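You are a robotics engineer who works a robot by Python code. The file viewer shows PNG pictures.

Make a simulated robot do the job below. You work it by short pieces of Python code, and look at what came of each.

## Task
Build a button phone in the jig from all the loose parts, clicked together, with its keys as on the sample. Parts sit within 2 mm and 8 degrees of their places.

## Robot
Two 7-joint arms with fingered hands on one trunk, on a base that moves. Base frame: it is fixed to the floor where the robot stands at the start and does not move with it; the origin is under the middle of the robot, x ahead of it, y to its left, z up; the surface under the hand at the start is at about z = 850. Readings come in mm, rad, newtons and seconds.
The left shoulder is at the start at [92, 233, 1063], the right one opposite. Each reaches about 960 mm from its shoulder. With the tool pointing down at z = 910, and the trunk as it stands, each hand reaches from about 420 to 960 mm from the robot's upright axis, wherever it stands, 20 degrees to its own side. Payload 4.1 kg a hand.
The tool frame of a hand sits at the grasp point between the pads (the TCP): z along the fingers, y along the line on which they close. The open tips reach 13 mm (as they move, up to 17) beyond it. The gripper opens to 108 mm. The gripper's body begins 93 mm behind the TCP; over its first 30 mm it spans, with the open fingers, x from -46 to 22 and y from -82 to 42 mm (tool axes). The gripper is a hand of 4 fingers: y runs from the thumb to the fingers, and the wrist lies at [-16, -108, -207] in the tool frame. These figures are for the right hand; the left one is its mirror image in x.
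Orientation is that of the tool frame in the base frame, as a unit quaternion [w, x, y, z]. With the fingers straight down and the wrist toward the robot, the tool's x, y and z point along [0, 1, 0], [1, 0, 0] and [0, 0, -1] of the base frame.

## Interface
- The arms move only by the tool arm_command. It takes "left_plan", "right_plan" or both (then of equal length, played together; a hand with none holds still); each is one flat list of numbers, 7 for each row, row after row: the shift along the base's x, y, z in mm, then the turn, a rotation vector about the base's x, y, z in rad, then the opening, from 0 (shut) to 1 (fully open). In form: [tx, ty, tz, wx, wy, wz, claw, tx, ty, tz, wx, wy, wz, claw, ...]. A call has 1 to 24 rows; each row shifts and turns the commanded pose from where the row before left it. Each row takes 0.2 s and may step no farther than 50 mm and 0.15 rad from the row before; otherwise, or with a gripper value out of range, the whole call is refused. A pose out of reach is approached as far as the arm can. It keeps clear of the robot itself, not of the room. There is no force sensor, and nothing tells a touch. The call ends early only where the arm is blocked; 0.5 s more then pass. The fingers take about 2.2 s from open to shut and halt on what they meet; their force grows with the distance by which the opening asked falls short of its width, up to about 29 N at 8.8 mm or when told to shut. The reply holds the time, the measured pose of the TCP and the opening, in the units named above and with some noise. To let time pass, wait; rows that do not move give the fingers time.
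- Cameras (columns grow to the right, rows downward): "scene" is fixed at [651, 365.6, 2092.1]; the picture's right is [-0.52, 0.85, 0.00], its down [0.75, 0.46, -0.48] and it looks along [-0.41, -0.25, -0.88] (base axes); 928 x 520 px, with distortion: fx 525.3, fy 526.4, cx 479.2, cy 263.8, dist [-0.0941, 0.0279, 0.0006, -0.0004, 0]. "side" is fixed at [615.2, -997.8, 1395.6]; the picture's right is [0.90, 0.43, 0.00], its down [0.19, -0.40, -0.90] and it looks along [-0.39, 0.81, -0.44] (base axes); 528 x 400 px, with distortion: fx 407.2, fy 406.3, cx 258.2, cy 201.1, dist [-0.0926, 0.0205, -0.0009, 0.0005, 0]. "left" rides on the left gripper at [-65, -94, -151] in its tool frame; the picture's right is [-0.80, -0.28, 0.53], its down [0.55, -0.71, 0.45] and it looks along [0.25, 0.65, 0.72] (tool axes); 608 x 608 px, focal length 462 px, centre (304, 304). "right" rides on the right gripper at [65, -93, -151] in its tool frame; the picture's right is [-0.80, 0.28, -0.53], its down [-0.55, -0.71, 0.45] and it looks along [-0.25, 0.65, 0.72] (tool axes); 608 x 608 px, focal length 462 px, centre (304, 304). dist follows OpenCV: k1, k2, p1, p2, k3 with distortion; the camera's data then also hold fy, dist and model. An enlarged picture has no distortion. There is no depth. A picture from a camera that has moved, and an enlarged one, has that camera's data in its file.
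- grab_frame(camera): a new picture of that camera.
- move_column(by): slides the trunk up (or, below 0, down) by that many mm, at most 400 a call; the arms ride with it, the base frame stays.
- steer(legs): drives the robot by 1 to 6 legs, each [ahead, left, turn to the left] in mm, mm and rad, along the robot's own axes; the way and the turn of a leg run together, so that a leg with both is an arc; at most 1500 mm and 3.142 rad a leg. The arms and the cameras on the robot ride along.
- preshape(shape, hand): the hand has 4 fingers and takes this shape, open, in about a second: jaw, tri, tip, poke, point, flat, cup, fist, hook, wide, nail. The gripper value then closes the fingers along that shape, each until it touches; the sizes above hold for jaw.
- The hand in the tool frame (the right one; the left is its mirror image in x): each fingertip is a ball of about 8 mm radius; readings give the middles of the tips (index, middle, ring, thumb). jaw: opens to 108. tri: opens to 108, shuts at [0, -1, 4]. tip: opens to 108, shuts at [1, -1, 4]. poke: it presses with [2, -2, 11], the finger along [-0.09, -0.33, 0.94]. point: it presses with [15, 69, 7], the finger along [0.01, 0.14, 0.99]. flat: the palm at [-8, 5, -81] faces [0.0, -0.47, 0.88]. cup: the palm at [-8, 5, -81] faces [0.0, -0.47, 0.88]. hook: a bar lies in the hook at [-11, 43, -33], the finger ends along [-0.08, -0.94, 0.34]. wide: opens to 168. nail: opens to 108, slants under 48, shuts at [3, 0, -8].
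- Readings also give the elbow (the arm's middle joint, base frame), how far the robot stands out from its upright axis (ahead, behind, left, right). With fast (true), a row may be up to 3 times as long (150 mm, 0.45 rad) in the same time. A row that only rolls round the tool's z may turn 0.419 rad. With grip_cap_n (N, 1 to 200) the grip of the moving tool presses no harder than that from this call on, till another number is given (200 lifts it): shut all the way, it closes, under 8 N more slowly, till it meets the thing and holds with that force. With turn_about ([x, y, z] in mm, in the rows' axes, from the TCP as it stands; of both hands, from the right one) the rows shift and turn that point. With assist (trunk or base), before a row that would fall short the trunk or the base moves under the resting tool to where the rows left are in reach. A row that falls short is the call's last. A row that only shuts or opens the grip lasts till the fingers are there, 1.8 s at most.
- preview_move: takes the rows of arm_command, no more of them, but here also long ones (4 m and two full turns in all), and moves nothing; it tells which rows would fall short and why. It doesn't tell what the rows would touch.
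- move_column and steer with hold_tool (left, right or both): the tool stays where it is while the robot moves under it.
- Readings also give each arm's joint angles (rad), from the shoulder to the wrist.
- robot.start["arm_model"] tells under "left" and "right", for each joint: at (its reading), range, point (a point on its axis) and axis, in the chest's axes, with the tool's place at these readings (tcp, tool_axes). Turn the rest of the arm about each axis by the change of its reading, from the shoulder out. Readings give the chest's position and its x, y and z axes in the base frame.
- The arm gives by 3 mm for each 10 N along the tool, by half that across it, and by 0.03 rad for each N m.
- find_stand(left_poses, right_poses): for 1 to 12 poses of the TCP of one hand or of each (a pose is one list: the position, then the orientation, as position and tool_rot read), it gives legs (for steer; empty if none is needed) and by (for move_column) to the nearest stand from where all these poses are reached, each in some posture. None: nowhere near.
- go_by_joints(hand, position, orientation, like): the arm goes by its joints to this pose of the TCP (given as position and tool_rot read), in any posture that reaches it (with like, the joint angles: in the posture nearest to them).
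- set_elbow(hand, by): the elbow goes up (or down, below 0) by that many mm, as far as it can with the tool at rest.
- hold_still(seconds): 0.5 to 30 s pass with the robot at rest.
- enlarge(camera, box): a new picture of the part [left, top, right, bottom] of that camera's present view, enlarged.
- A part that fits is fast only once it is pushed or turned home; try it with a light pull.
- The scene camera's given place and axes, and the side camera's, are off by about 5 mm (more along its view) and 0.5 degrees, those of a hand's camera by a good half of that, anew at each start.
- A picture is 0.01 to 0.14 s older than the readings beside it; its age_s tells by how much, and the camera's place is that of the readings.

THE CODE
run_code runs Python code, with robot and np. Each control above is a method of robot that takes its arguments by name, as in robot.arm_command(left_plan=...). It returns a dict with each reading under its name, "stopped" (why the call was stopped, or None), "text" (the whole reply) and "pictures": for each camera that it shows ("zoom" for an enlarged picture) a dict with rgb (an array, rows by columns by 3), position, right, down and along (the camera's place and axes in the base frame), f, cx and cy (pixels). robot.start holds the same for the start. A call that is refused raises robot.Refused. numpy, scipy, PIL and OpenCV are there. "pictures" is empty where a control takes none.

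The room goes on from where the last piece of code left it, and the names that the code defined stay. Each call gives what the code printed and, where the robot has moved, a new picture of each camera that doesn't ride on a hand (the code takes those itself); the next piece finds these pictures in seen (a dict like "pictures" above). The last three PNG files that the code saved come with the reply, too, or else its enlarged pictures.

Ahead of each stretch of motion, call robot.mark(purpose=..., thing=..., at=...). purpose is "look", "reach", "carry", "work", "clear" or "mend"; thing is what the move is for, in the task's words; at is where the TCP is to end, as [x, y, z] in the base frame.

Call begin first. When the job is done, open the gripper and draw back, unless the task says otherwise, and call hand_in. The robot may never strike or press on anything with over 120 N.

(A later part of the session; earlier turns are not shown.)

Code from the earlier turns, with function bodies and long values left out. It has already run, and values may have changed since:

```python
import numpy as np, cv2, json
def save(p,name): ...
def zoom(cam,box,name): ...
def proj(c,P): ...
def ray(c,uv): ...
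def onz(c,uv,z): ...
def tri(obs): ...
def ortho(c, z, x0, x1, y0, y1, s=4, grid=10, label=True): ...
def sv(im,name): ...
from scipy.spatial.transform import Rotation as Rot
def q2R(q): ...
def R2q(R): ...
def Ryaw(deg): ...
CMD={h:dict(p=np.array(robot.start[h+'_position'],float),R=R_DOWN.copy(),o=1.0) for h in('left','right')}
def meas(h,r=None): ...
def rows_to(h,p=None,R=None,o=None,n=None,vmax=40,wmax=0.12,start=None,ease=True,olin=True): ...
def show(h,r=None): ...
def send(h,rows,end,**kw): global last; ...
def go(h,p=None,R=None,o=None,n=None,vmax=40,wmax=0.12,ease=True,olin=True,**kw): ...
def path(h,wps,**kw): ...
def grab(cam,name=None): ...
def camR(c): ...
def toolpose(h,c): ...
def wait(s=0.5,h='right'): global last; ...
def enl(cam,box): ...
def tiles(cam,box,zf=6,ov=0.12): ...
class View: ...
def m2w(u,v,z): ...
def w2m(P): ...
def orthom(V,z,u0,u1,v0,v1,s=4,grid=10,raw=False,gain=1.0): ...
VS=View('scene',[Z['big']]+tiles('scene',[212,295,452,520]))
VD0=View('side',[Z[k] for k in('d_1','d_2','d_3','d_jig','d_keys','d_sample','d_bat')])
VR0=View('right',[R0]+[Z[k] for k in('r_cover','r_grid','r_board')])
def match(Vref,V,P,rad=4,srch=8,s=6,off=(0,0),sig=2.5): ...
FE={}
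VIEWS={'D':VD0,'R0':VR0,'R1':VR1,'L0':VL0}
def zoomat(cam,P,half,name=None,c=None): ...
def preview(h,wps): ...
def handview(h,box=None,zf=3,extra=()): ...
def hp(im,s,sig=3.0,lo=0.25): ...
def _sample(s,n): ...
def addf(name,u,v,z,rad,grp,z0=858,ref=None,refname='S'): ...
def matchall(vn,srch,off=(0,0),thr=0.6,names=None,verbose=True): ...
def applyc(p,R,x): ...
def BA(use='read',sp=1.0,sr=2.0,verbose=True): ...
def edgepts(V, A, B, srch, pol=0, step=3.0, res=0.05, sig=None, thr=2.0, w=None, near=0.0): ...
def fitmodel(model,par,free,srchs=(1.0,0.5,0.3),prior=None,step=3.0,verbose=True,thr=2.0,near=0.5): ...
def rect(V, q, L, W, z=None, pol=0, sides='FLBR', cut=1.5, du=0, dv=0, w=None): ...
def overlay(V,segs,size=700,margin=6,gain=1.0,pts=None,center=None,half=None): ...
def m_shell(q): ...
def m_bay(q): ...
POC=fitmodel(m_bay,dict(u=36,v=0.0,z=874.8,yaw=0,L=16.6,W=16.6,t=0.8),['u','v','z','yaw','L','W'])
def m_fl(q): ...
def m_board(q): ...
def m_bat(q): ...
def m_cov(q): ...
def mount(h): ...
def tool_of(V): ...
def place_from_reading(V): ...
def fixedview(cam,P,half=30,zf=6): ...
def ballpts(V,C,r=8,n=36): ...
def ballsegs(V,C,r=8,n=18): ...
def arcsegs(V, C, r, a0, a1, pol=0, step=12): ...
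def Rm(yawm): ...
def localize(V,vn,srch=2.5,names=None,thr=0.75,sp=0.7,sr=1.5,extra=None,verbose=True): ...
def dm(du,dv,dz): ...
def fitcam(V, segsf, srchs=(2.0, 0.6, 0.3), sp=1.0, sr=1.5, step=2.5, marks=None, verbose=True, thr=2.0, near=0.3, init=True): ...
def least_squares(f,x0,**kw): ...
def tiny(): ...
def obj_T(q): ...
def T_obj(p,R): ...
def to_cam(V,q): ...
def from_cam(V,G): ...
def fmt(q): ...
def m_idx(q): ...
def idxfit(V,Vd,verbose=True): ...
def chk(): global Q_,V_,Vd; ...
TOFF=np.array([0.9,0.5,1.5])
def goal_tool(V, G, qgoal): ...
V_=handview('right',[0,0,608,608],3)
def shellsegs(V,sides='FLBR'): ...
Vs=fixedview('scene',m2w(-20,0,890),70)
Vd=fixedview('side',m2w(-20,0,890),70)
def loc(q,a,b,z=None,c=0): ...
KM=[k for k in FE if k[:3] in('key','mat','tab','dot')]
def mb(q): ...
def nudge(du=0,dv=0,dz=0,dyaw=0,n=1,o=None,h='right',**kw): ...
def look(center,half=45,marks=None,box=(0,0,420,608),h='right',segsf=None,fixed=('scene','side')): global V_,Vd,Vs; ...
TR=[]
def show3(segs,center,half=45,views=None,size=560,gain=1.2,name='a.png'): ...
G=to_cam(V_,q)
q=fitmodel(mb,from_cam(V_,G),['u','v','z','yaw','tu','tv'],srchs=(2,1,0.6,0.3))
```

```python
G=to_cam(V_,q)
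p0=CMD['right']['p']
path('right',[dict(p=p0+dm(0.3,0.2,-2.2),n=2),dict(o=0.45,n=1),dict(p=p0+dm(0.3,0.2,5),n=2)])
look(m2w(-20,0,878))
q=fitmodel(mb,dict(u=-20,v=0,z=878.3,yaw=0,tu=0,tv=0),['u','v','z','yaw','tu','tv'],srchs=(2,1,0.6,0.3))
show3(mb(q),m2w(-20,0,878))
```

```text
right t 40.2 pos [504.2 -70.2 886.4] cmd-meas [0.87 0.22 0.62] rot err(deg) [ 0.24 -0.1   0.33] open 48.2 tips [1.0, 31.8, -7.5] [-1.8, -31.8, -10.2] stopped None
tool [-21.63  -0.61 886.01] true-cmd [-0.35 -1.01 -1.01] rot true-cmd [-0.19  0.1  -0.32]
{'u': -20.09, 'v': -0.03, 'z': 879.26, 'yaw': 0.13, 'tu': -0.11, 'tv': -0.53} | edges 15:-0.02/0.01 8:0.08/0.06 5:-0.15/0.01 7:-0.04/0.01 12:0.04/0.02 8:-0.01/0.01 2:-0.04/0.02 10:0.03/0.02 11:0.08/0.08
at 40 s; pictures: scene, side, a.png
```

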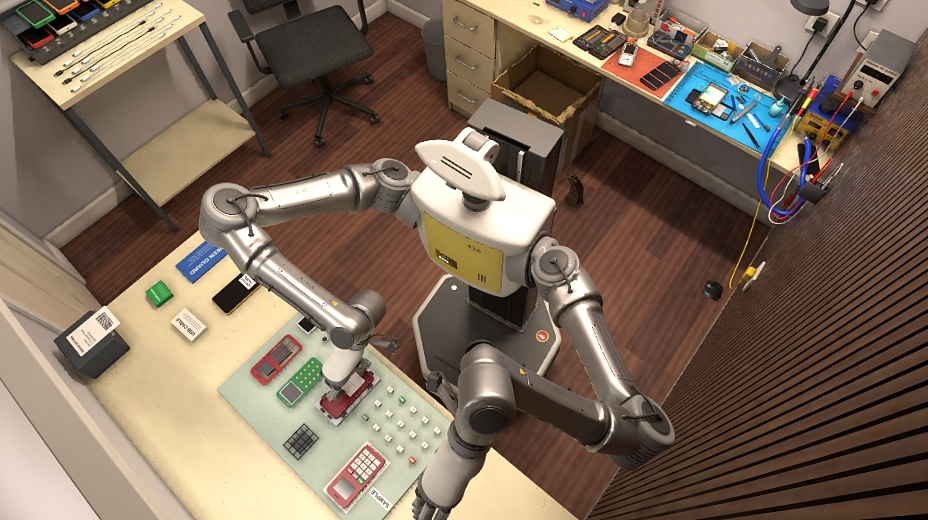

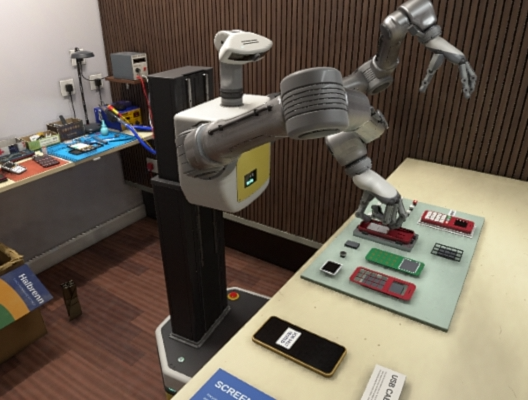

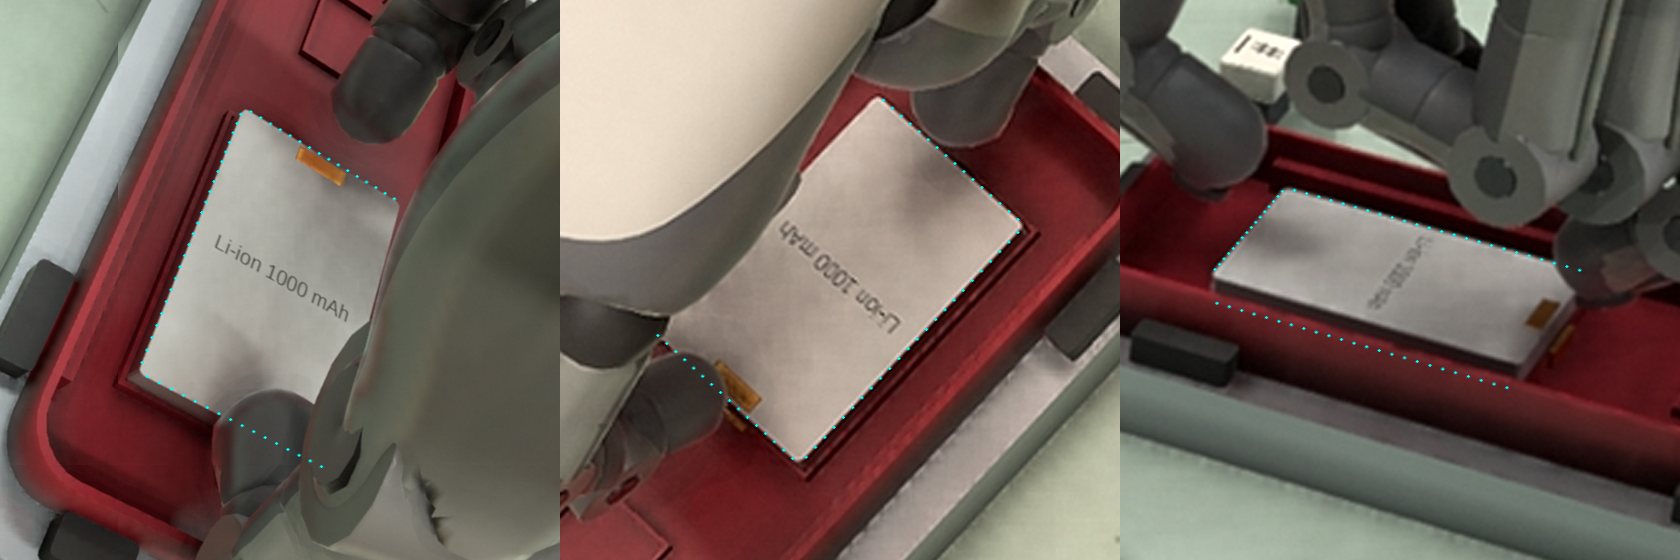

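```python
robot.mark(purpose='work',thing='battery',at=list(m2w(-20,0,877)))
path('right',[dict(p=m2w(-20,-2,886),o=0.12,n=4,olin=False),dict(p=m2w(-20,-2,882),n=1),dict(p=m2w(-20,-2,876.5),n=3,ease=False)])
look(m2w(-20,0,878))
def mb2(q): return rect(V_,q,50,34,pol=1,sides='LFB')+rect(Vs,q,50,34,pol=1,sides='FLB')+rect(Vd,q,50,34,pol=1,sides='LBR')
q=fitmodel(mb2,dict(u=-20,v=0,z=878.3,yaw=0,tu=0,tv=0),['u','v','z','yaw','tu','tv'],srchs=(1.5,0.6,0.3))
show3(mb2(q),m2w(-20,0,878))
```

```text
right t 43.1 pos [505.3 -73.1 878.8] cmd-meas [ 0.68  0.55 -2.3 ] rot err(deg) [ 0.16 -0.01  0.33] open 13.5 tips [2.0, 13.0, -8.3] [1.1, -15.1, -9.2] stopped None
tool [-19.09  -2.84 878.93] true-cmd [ 0.91 -0.84  2.43] rot true-cmd [-0.14  0.01 -0.32]
{'u': -20.24, 'v': 0.11, 'z': 877.72, 'yaw': 0.2, 'tu': 0.12, 'tv': 0.55} | edges 15:-0.01/0.00 5:0.00/0.02 5:-0.02/0.02 4:-0.05/0.02 13:0.01/0.00 5:-0.00/0.01 2:-0.02/0.01 1:-0.17/0.00 15:-0.00/0.01
at 43 s; pictures: scene, side, a.png
```

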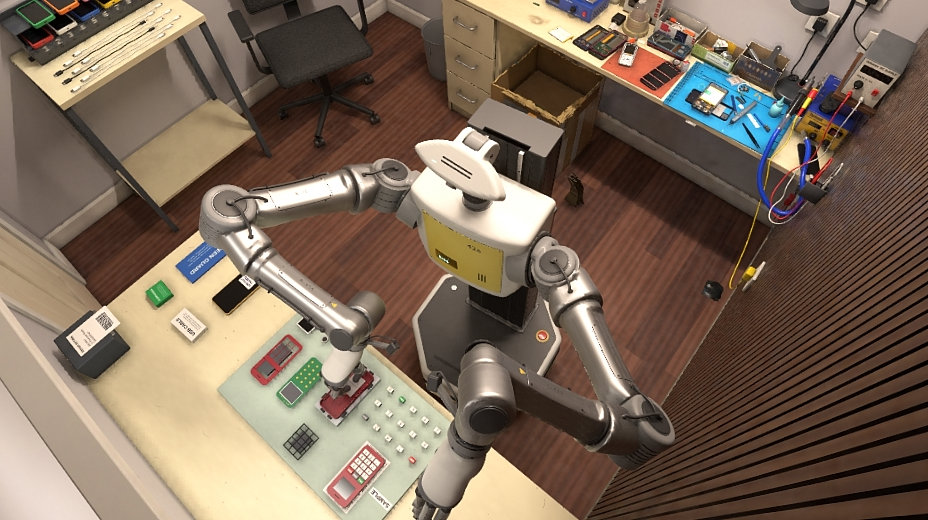

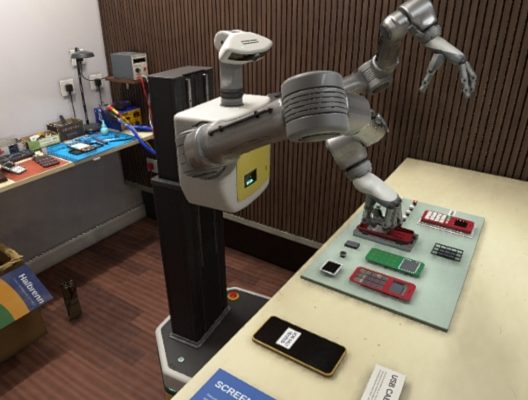

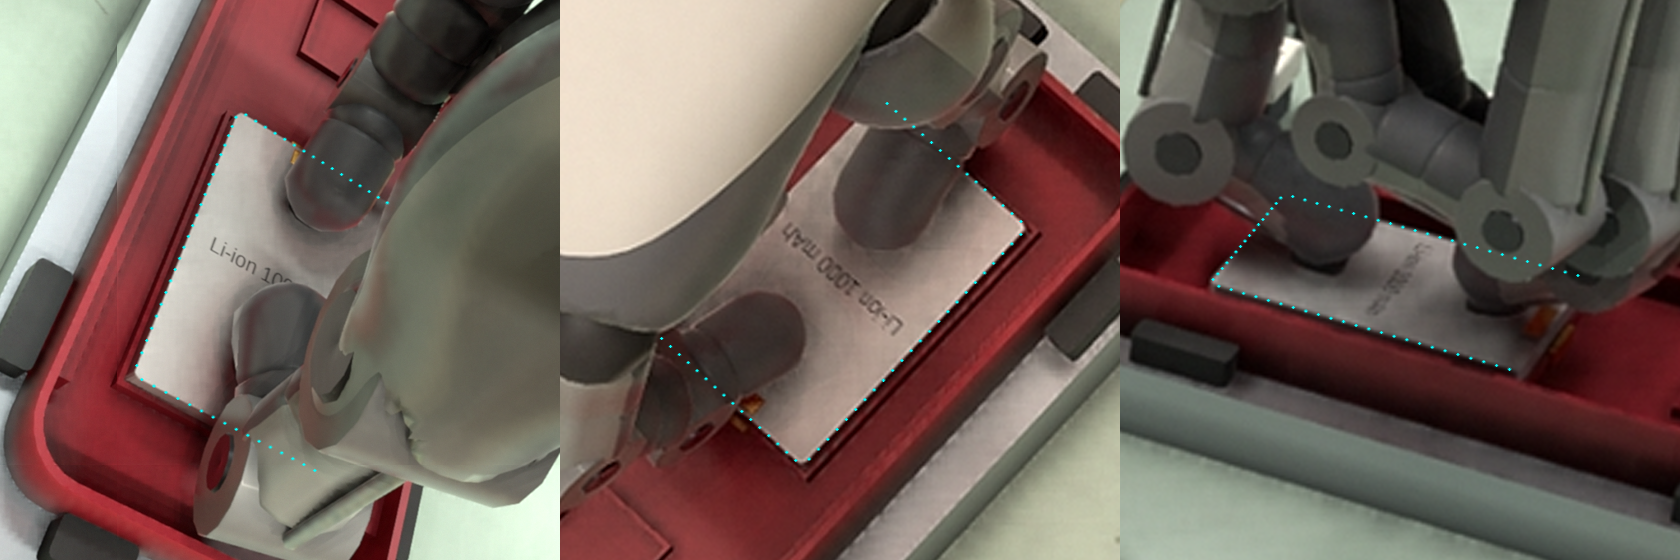

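```python
c=w2m(FE['spk']['P']); print(c)
def circ(V,q,r,a0,a1,z=None,pol=0,step=15):
    t=np.radians(np.linspace(a0,a1,int(abs(a1-a0)/step)+1)); P=[loc(q,r*np.cos(a),r*np.sin(a),z) for a in t]
    return [(V,P[i],P[i+1],pol) for i in range(len(t)-1)]
def m_sp(q): return circ(VS,q,q['ri'],0,360,pol=-1)+circ(VD0,q,q['ri'],0,360,pol=-1)
SP=fitmodel(m_sp,dict(u=c[0],v=c[1],z=c[2],yaw=0,ri=6),['u','v','z','ri'],srchs=(1,0.5,0.3),step=1,verbose=False); print(fmt(SP),SP['ri'])
dc=w2m(VS.onz(VS.norm(np.array([0,0,0])+m2w(-54,-203,869.5)),869.5)); 
a=np.hstack([orthom(VS,SP['z'],SP['u']-16,SP['u']+16,SP['v']-16,SP['v']+16,16,2),orthom(VD0,SP['z'],SP['u']-16,SP['u']+16,SP['v']-26,SP['v']+16,16,2)]); sv(a,'a.png')
sv(np.hstack([orthom(V,869,-80,-25,-240,-170,10,5) for V in(VS,VD0)]),'b.png')
sv(np.hstack([orthom(V,868.5,110,195,-35,35,8,5,gain=1.3) for V in(VS,VD0,VR0)]),'c.png')
```

```text
[ -54.91 -139.8   869.75]
u -54.86 v -139.99 z 869.71 yaw 0.00 6.371130205717355
at 43 s; pictures: a.png, b.png, c.png
```

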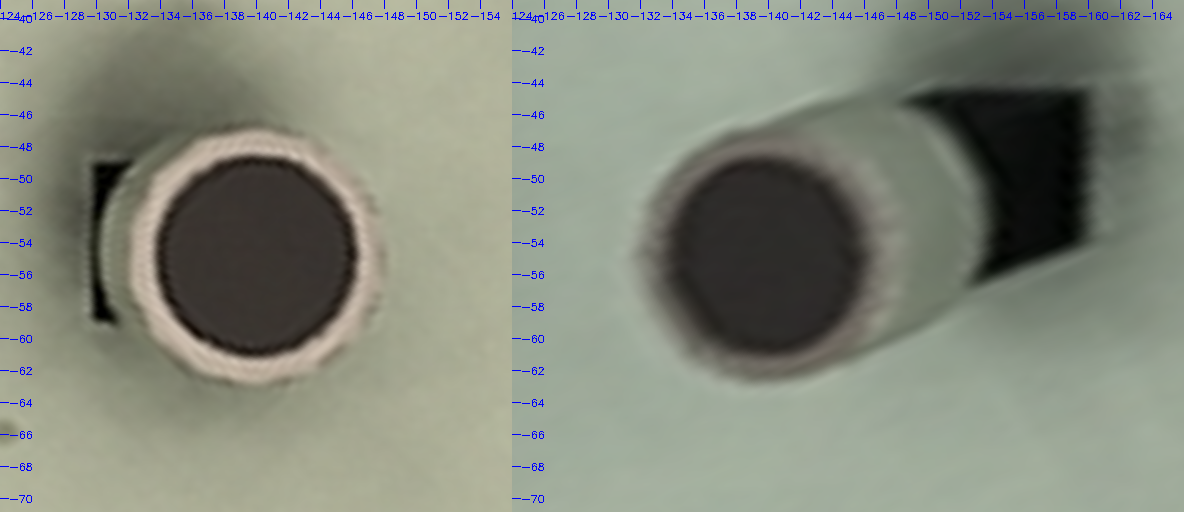

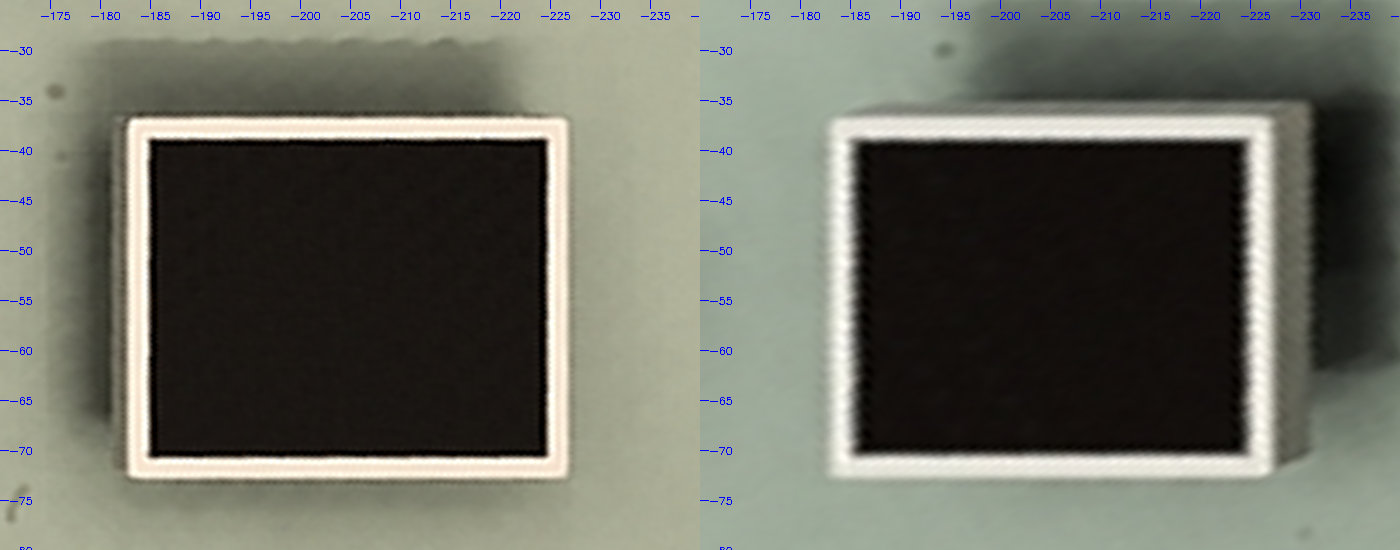

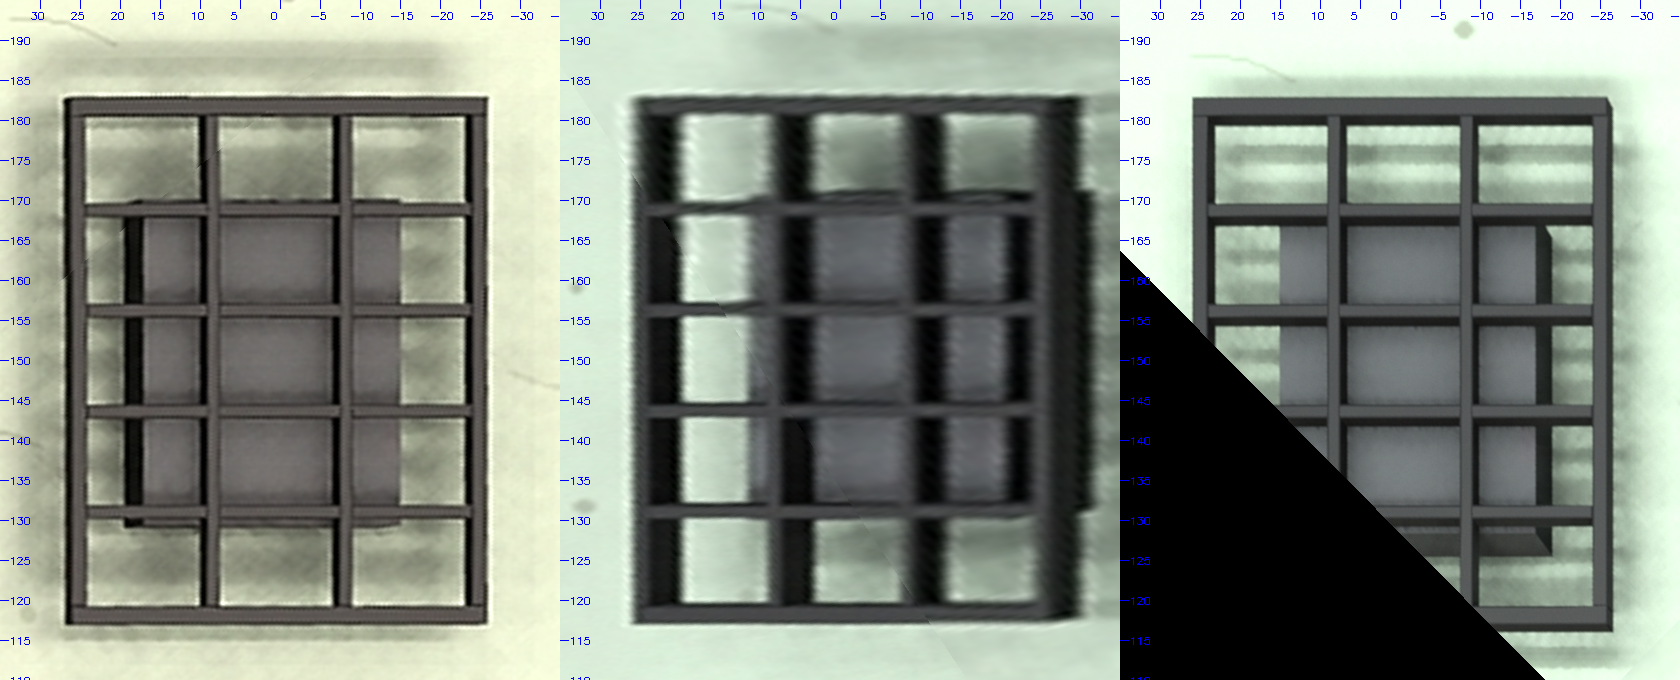

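```python
def tipsfit(V,Vs,Vd=None,save_=True):
    tp,tR=tool_of(V); out=[];S=[]
    for i,r,ah,as_ in((0,7.32,(35,200),(-80,70)),(3,8.2,(185,300),(40,200))):
        t=V.tips[i]+TOFF
        def m(q):
            C=tp+tR@np.array([q['x'],q['y'],q['z']]); return arcsegs(V,C,q['r'],*ah)+arcsegs(Vs,C,q['r'],*as_)
        q=fitmodel(m,dict(x=t[0],y=t[1],z=t[2],r=r),['x','y','z','r'],srchs=(1.5,0.8,0.4),step=1,thr=3,verbose=False,prior=dict(r=0.1)); S+=m(q)
        out.append([q['x'],q['y'],q['z']]); print('tip',i,np.round(out[-1],2),'r %.2f'%q['r'],'reading',V.tips[i])
    if save_: show3(S,tp+[0,0,8],28,views=(V,Vs),gain=1.6,size=700)
    return np.array(out)
tipsfit(V_,Vs)
```

```text
tip 0 [ 3.14 14.19 -6.91] r 7.26 reading [ 2.  13.  -8.3]
tip 3 [  1.81 -14.6   -8.35] r 8.40 reading [  1.1 -15.1  -9.2]
at 43 s; pictures: a.png
```

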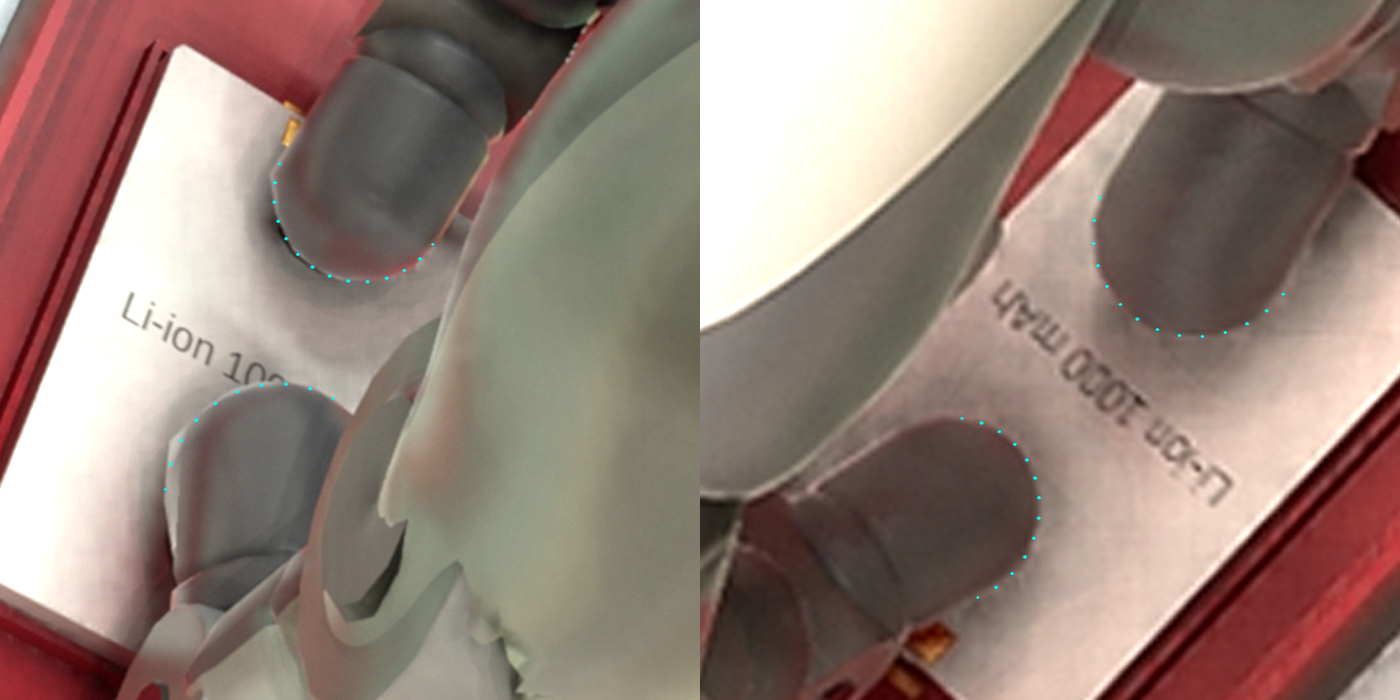

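```python
PC=np.array([2.8,0.35,0])
Rs=Rm(-2)
robot.mark(purpose='reach',thing='speaker',at=list(m2w(SP['u'],SP['v'],869)))
tgt=lambda z:m2w(SP['u'],SP['v'],z)-Rs@PC
path('right',[dict(p=CMD['right']['p']+dm(0,-3,20),n=2),dict(p=tgt(893),R=Rs,o=0.2,n=5),dict(p=tgt(876),n=2)])
FE['spk']['gone']=[]; KM=[k for k in FE if k[:3] in('key','mat','tab','dot') or k[:2]=='bo']
look(m2w(SP['u'],SP['v'],872),30)
Vs2=fixedview('scene',m2w(-20,0,878),45); Vd2=fixedview('side',m2w(-20,0,878),45)
q=fitmodel(lambda q:rect(Vs2,q,50,34,pol=1)+rect(Vd2,q,50,34,pol=1,sides='LBRF'),dict(u=-20,v=0,z=878.3,yaw=0,tu=0,tv=0),['u','v','z','yaw','tu','tv'],srchs=(1.5,0.6,0.3))
t=tipsfit(V_,Vs,save_=False); tp,tR=tool_of(V_); print(w2m(t@tR.T+tp))
show3(circ(V_,SP,8,0,360)+circ(Vs,SP,8,0,360)+circ(Vd,SP,8,0,360),m2w(SP['u'],SP['v'],872),30)
```

```text
right t 45.5 pos [ 449.  -207.7  875.8] cmd-meas [1.57 1.01 0.2 ] rot err(deg) [ 0.16 -0.01 -0.07] open 21.0 tips [1.9, 18.1, -6.5] [0.4, -19.4, -9.3] stopped None
tool [ -55.11 -144.32  875.54] true-cmd [ 0.2  -1.55 -0.46] rot true-cmd [-0.11 -0.02  0.09]
{'u': -20.22, 'v': -0.04, 'z': 877.97, 'yaw': 0.16, 'tu': -0.08, 'tv': 0.56} | edges 8:-0.03/0.04 - 10:-0.01/0.01 15:0.00/0.01 9:-0.00/0.02 10:-0.04/0.03 15:-0.01/0.02 8:-0.11/0.06
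tip 0 [ 3.21 18.15 -6.92] r 7.07 reading [ 1.9 18.1 -6.5]
tip 3 [  1.64 -18.43  -8.87] r 8.09 reading [  0.4 -19.4  -9.3]
[[ -36.86 -141.71  882.46]
 [ -73.48 -142.05  884.39]]
at 46 s; pictures: scene, side, a.png
```

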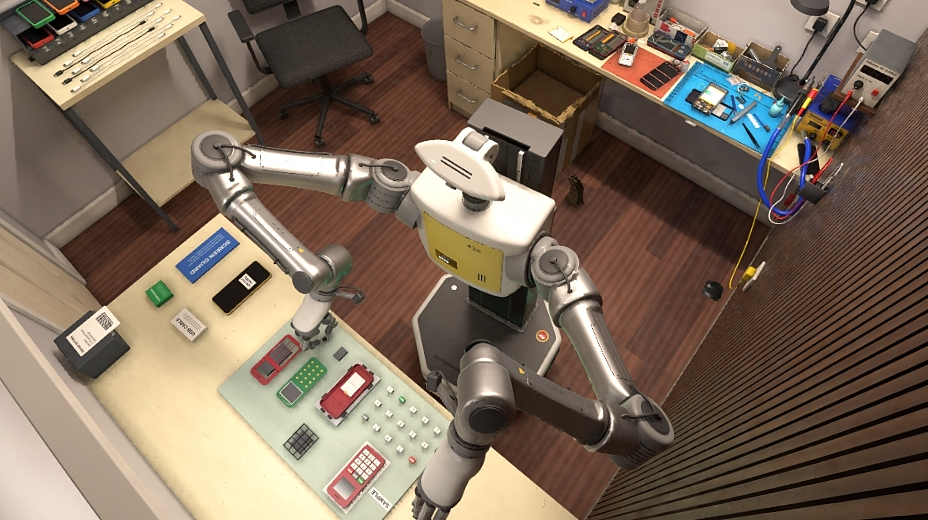

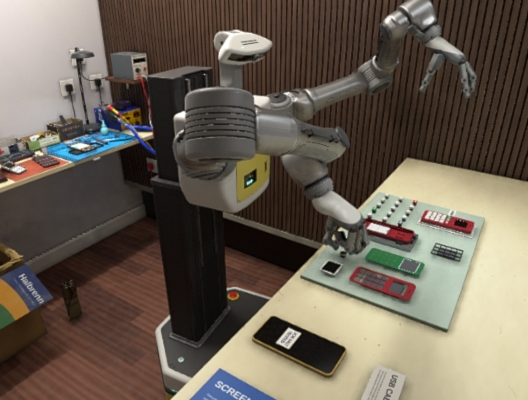

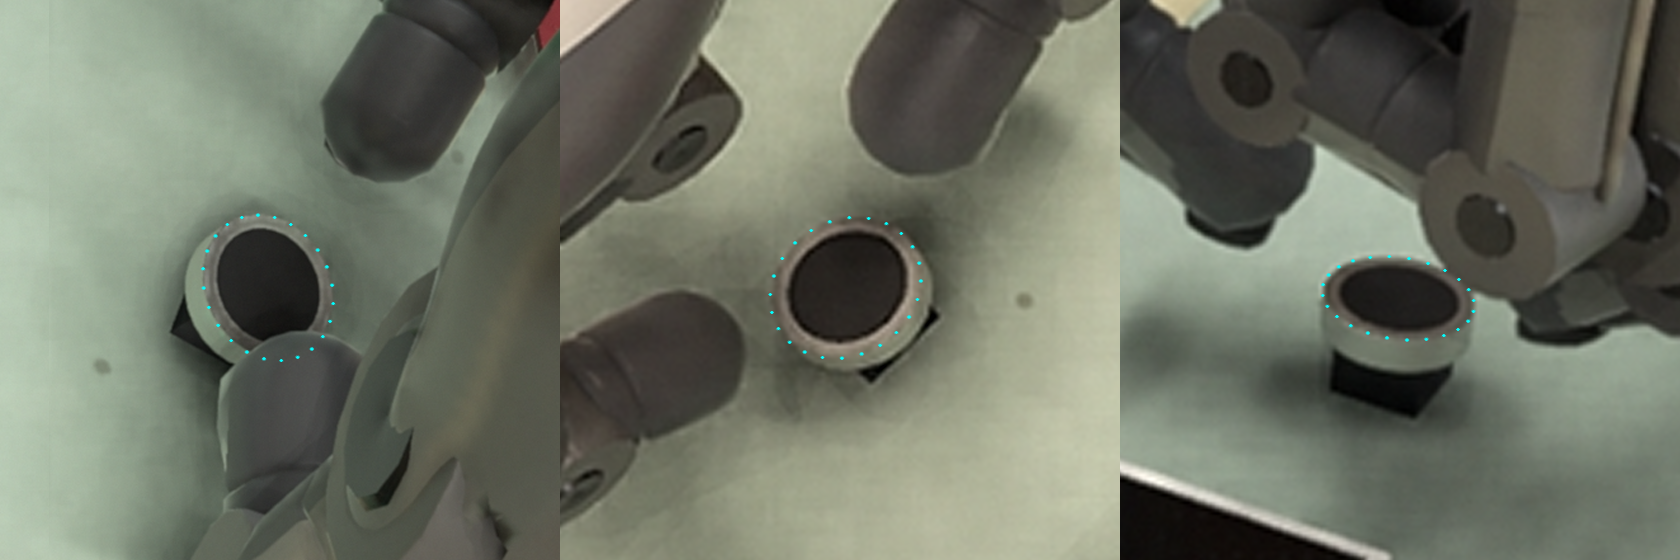

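```python
nudge(0,1.6,-6.6,n=2)
look(m2w(SP['u'],SP['v'],872),30)
t=tipsfit(V_,Vs,save_=False); tp,tR=tool_of(V_); print(w2m(t@tR.T+tp),'pinch centre',w2m(tp+tR@PC))
show3([],m2w(SP['u'],SP['v'],871),24,gain=1.5)
```

```text
right t 46.2 pos [ 450.9 -207.5  868.9] cmd-meas [-0.1  2.4  0.5] rot err(deg) [ 0.16 -0.01  0.02] open 21.0 tips [1.9, 18.1, -6.5] [0.4, -19.4, -9.3] stopped None
tool [ -54.59 -143.76  868.66] true-cmd [ 0.71 -2.58 -0.74] rot true-cmd [-0.08  0.01  0.05]
tip 0 [ 2.7  18.2  -6.55] r 6.94 reading [ 1.9 18.1 -6.5]
tip 3 [  1.47 -18.72  -8.6 ] r 8.46 reading [  0.4 -19.4  -9.3]
[[ -36.31 -141.66  875.2 ]
 [ -73.25 -141.64  877.25]] pinch centre [ -54.15 -140.97  868.65]
at 46 s; pictures: scene, side, a.png
```

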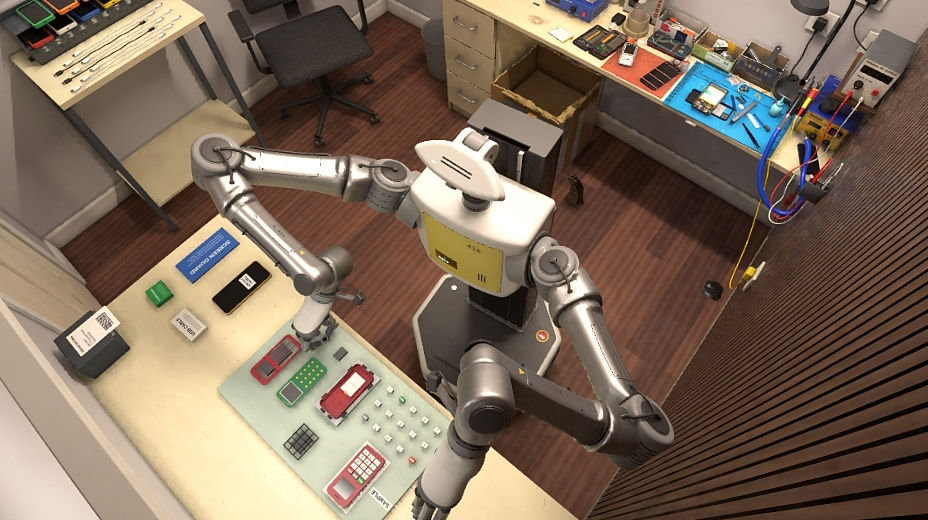

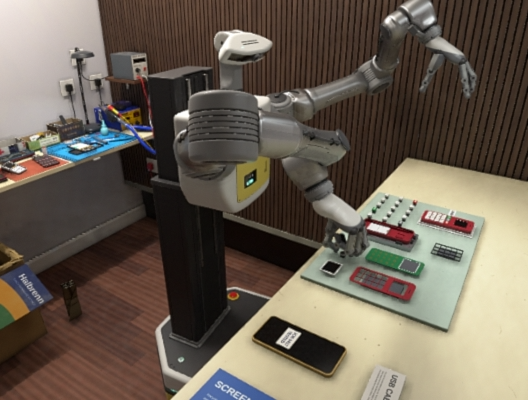

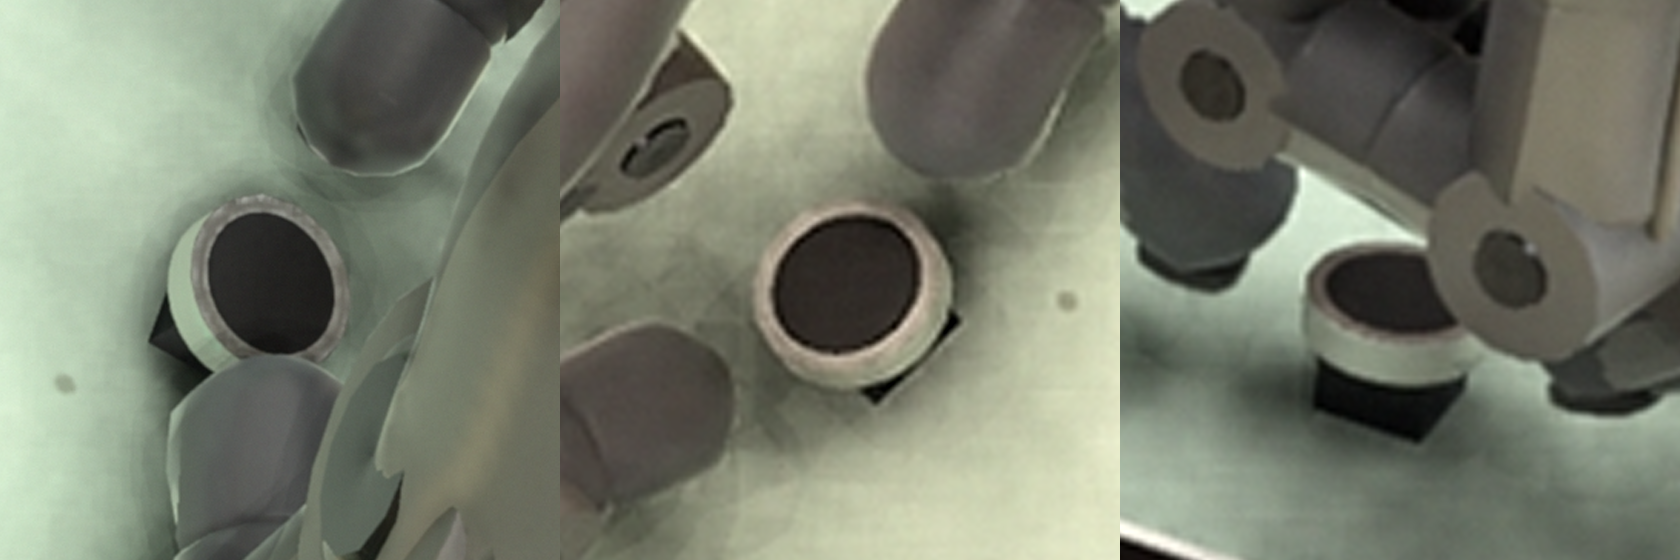

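```python
p0=CMD['right']['p']
path('right',[dict(p=p0+dm(-0.5,1.0,0),n=1),dict(o=0.0,n=1)],grip_cap_n=4)
look(m2w(SP['u'],SP['v'],872),30)
t=tipsfit(V_,Vs,save_=False); tp,tR=tool_of(V_); print(w2m(t@tR.T+tp),'pinch centre',w2m(tp+tR@PC))
show3(circ(V_,SP,8,0,360)+circ(Vs,SP,8,0,360)+circ(Vd,SP,8,0,360),m2w(SP['u'],SP['v'],871),24,gain=1.5)
```

```text
right t 47.7 pos [ 450.1 -205.6  870.4] cmd-meas [ 0.35  1.56 -1.  ] rot err(deg) [ 0.16 -0.01 -0.23] open 7.3 tips [3.0, 12.0, -7.4] [1.4, -13.1, -8.3] stopped None
tool [ -55.23 -141.98  869.64] true-cmd [ 0.57 -1.81  0.24] rot true-cmd [-0.1  -0.02  0.09]
tip 0 [ 3.76 11.15 -6.56] r 6.86 reading [ 3.  12.  -7.4]
tip 3 [  2.77 -11.84  -8.36] r 7.82 reading [  1.4 -13.1  -8.3]
[[ -43.97 -138.59  876.2 ]
 [ -66.98 -138.8   877.99]] pinch centre [ -54.79 -139.2   869.63]
at 48 s; pictures: scene, side, a.png
```

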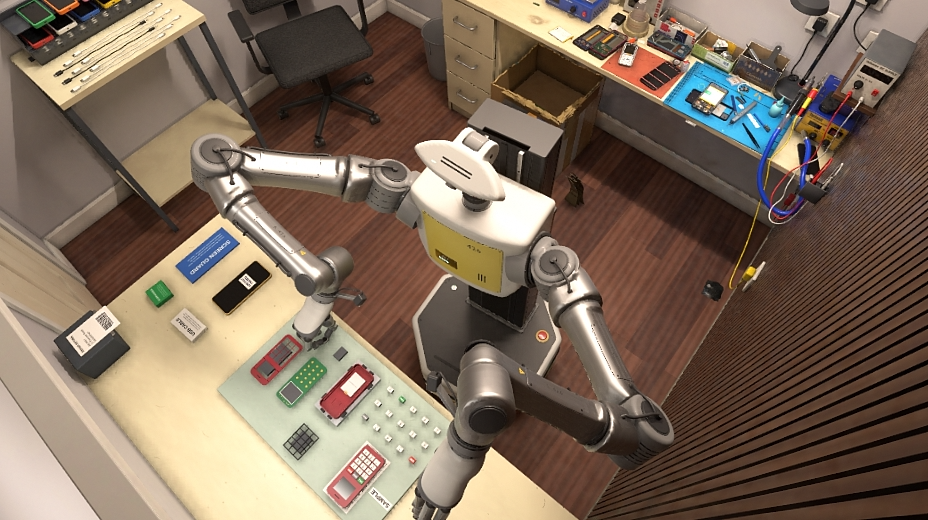

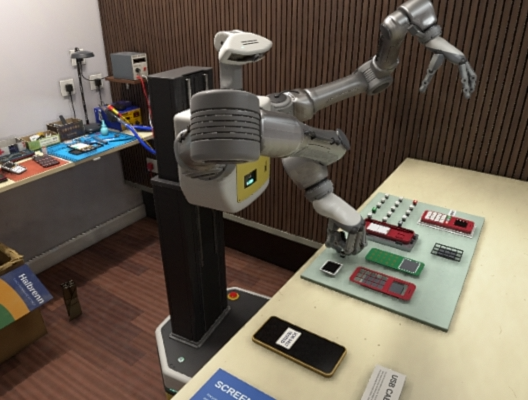

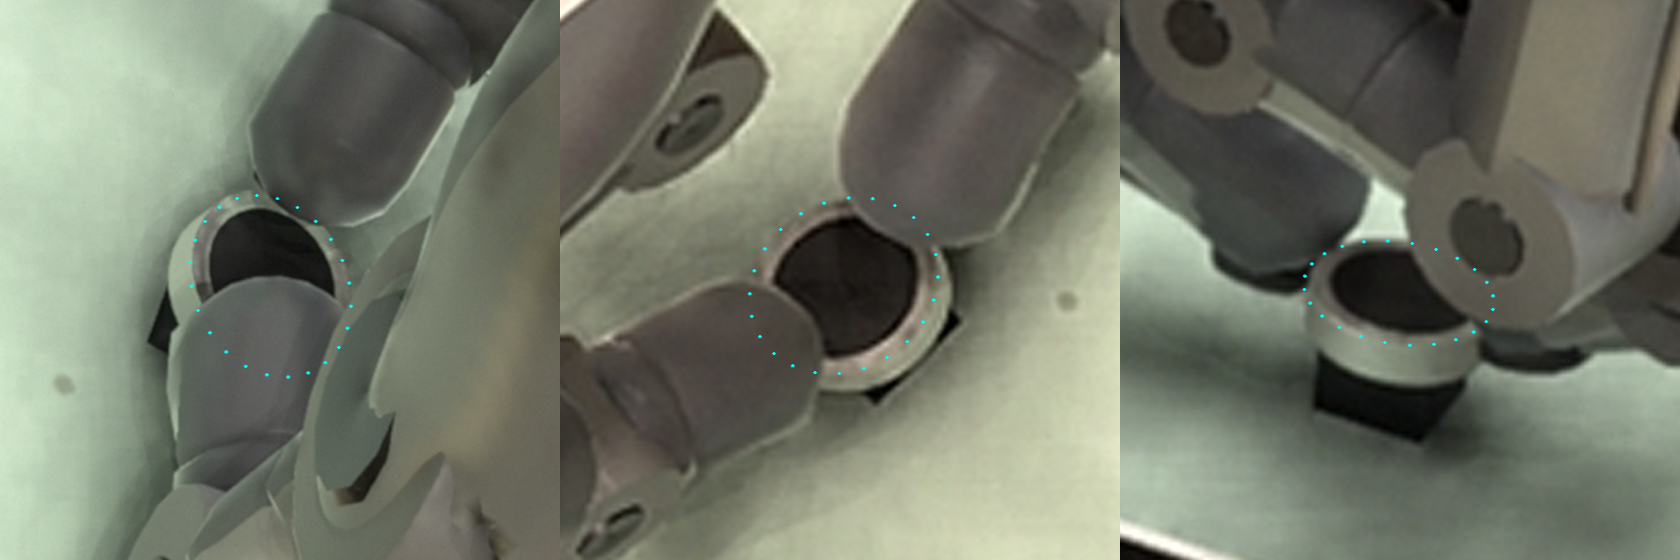

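```python
G=to_cam(V_,SP)
robot.mark(purpose='carry',thing='speaker',at=list(m2w(36,0,878)))
nudge(0,0,16,n=3,ease=False)
look(m2w(SP['u'],SP['v'],880),30)
q=from_cam(V_,G); print(fmt(q))
show3(circ(V_,q,8,0,360)+circ(Vs,q,8,0,360)+circ(Vd,q,8,0,360),m2w(SP['u'],SP['v'],882),24,gain=1.5)
```

```text
right t 48.7 pos [ 449.5 -205.1  884.7] cmd-meas [0.95 1.06 0.7 ] rot err(deg) [ 0.16 -0.01 -0.23] open 7.4 tips [3.0, 12.0, -7.4] [1.4, -13.1, -8.3] stopped None
tool [ -56.14 -141.86  884.86] true-cmd [-0.33 -1.68 -0.54] rot true-cmd [-0.1  -0.01  0.08]
u -55.76 v -139.86 z 884.93 yaw -0.00 tu -0.02 tv 0.00
at 49 s; pictures: scene, side, a.png
```

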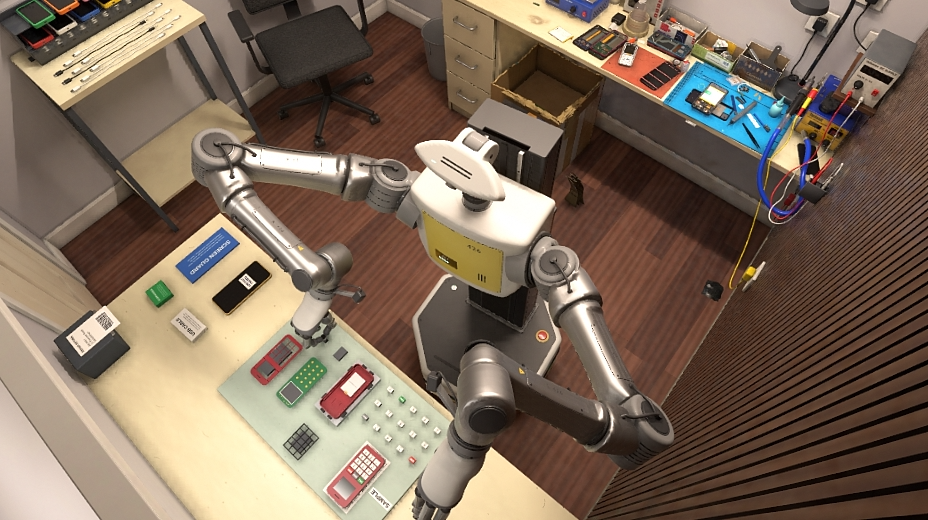

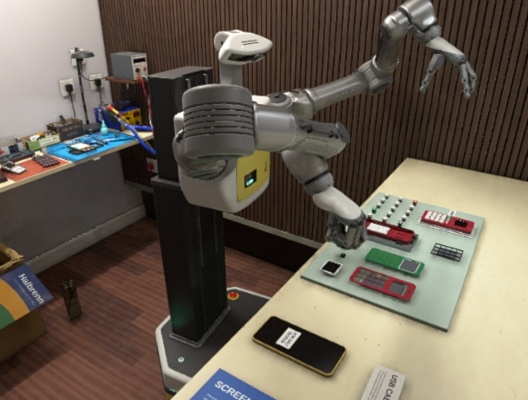

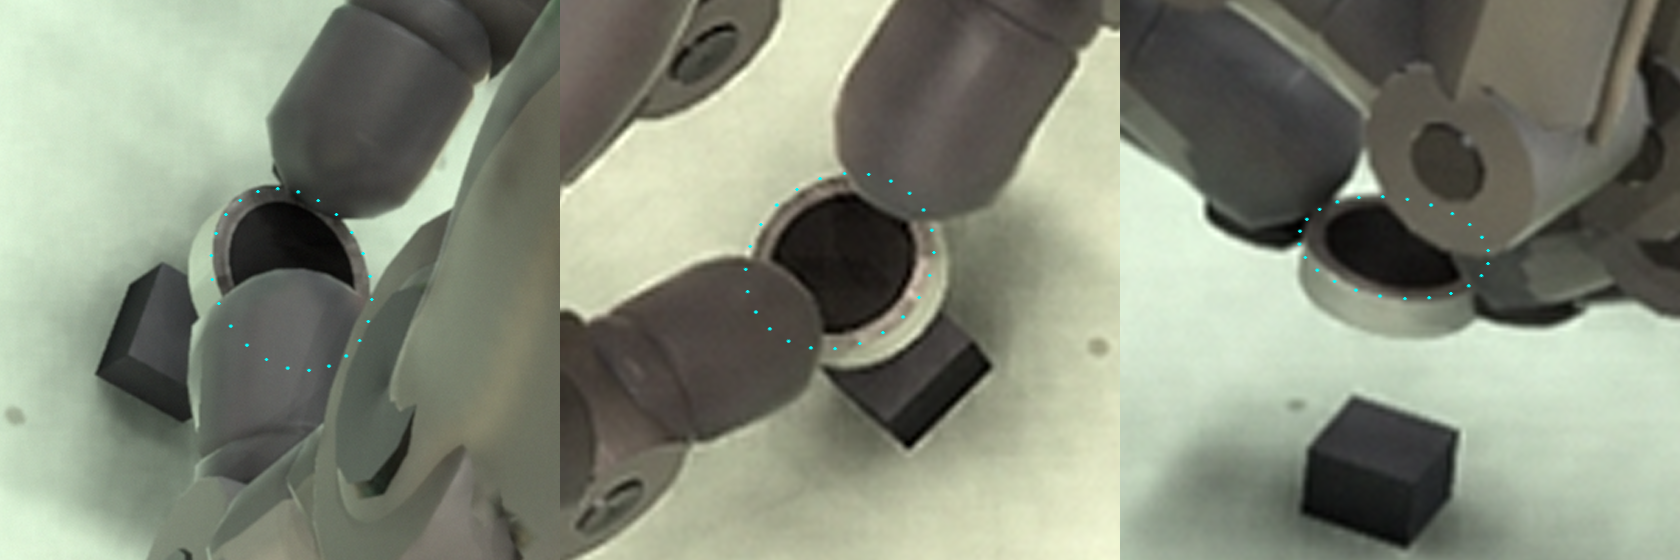

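```python
def msp(q): return circ(V_,q,6.37,-45,130,pol=-1)+circ(Vs,q,6.37,40,140,pol=-1)+circ(Vs,q,6.37,230,310,pol=-1)+circ(Vd,q,6.37,150,300,pol=-1)
q=fitmodel(msp,dict(q,tu=-3),['u','v','z','tu','tv'],srchs=(1,0.5,0.3),step=1,verbose=False,prior=dict(tu=2,tv=2)); print(fmt(q))
G=to_cam(V_,q); off=w2m(tool_of(V_)[0])-np.array([q['u'],q['v'],q['z']]); print(off)
goal=np.array([36,0,881.5])+off
path('right',[dict(p=CMD['right']['p']+dm(8,12,12),n=1,ease=False),dict(p=m2w(goal[0],goal[1]+0.8,895),n=5),dict(p=m2w(goal[0],goal[1]+0.8,goal[2]+0.7),n=2)])
look(m2w(36,0,880),30)
q=fitmodel(msp,from_cam(V_,G),['u','v','z','tu','tv'],srchs=(1,0.5,0.3),step=1,verbose=False,prior=dict(tu=2,tv=2)); print(fmt(q),'| by grip',fmt(from_cam(V_,G)))
show3(msp(q)+[s for V in(V_,Vs,Vd) for s in rect(V,POC,16.6,16.6)],m2w(36,0,879),24,gain=1.5)
```

```text
u -55.37 v -139.56 z 885.08 yaw -0.00 tu -2.50 tv 1.34
[-0.77 -2.29 -0.22]
right t 50.7 pos [558.6 -78.6 881.8] cmd-meas [ 2.1  -1.48  0.18] rot err(deg) [ 0.16 -0.01 -0.23] open 6.7 tips [3.0, 12.0, -7.4] [1.7, -13.2, -7.9] stopped None
tool [ 33.65  -2.01 881.9 ] true-cmd [-1.58 -0.52 -0.07] rot true-cmd [-0.18  0.03  0.13]
u 34.63 v 0.22 z 881.96 yaw 0.04 tu -2.97 tv 0.23 | by grip u 34.42 v 0.29 z 882.12 yaw 0.04 tu -2.53 tv 1.25
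at 51 s; pictures: scene, side, a.png
```

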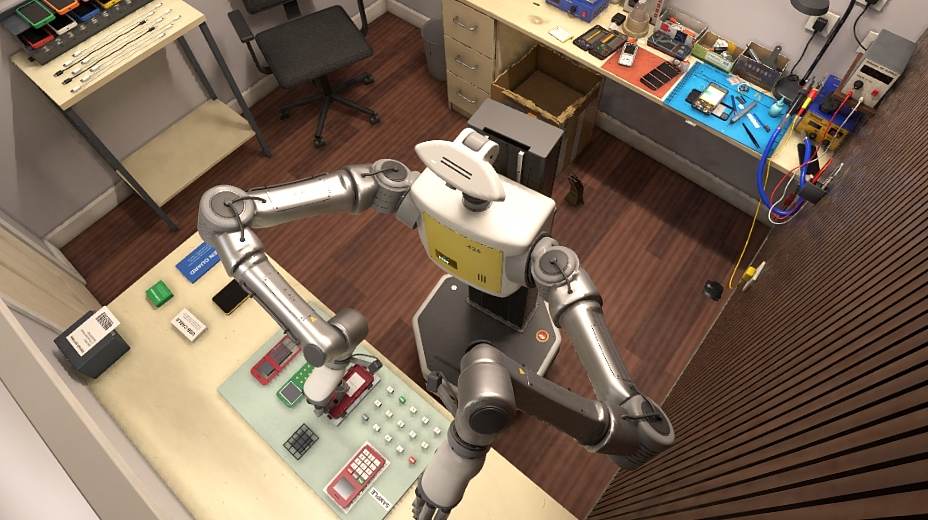

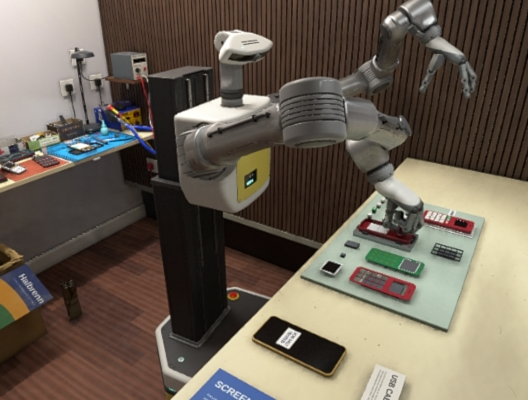

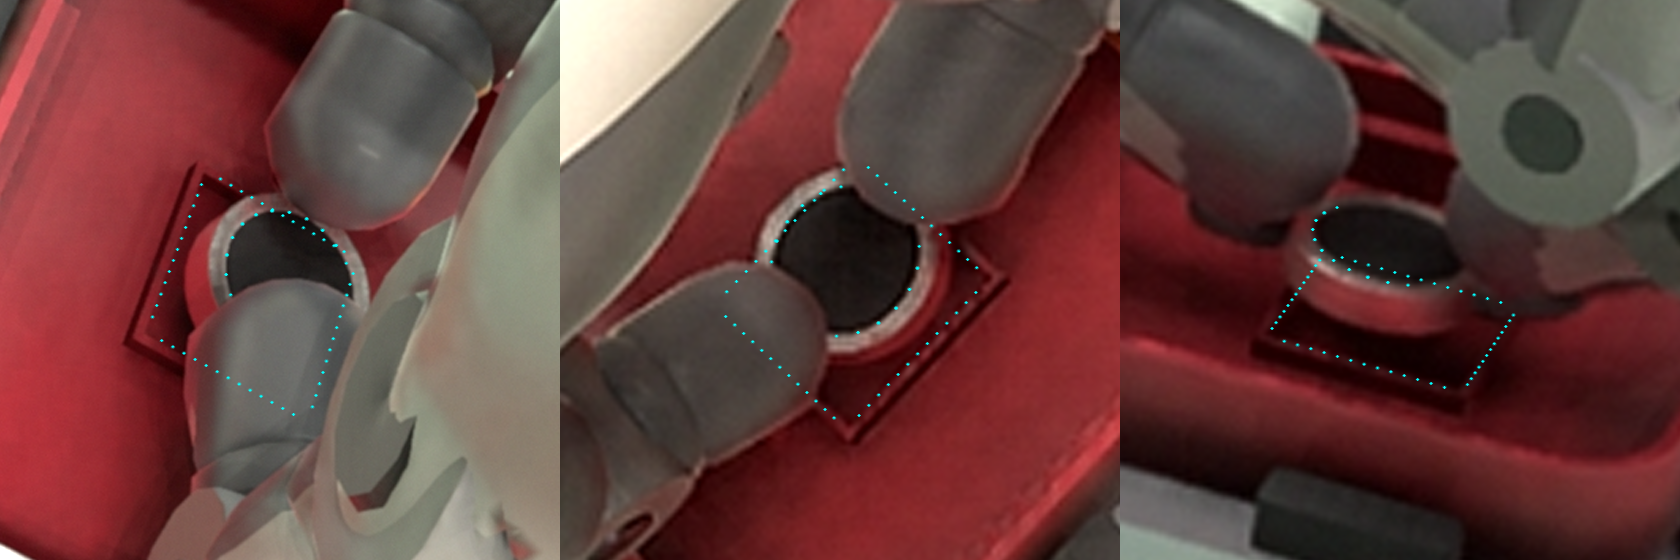

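```python
def spstep():
    global q,G
    look(m2w(36,0,880),30)
    q=fitmodel(msp,from_cam(V_,G),['u','v','z','tu','tv'],srchs=(1,0.5,0.3),step=1,verbose=False,prior=dict(tu=2,tv=2)); print(fmt(q),'| by grip',fmt(from_cam(V_,G)),'bottom',w2m(loc(q,0,0,c=-4)))
    show3(msp(q)+[s for V in(V_,Vs,Vd) for s in rect(V,POC,16.6,16.6)],m2w(36,0,879),24,gain=1.5)
G=to_cam(V_,q)
nudge(1.5,-0.25,-2.3)
spstep()
```

```text
right t 51.2 pos [560.3 -80.3 879.7] cmd-meas [ 1.85 -0.25 -0.02] rot err(deg) [ 0.16 -0.01 -0.23] open 6.7 tips [3.0, 12.0, -7.4] [1.7, -13.2, -7.9] stopped None
tool [ 35.36  -2.18 879.06] true-cmd [-1.37 -0.44 -0.61] rot true-cmd [-0.18  0.02  0.1 ]
u 36.17 v 0.09 z 879.46 yaw 0.01 tu -3.64 tv -0.72 | by grip u 36.34 v 0.05 z 879.12 yaw 0.01 tu -2.96 tv 0.24 bottom [ 35.92   0.04 875.47]
at 51 s; pictures: scene, side, a.png
```

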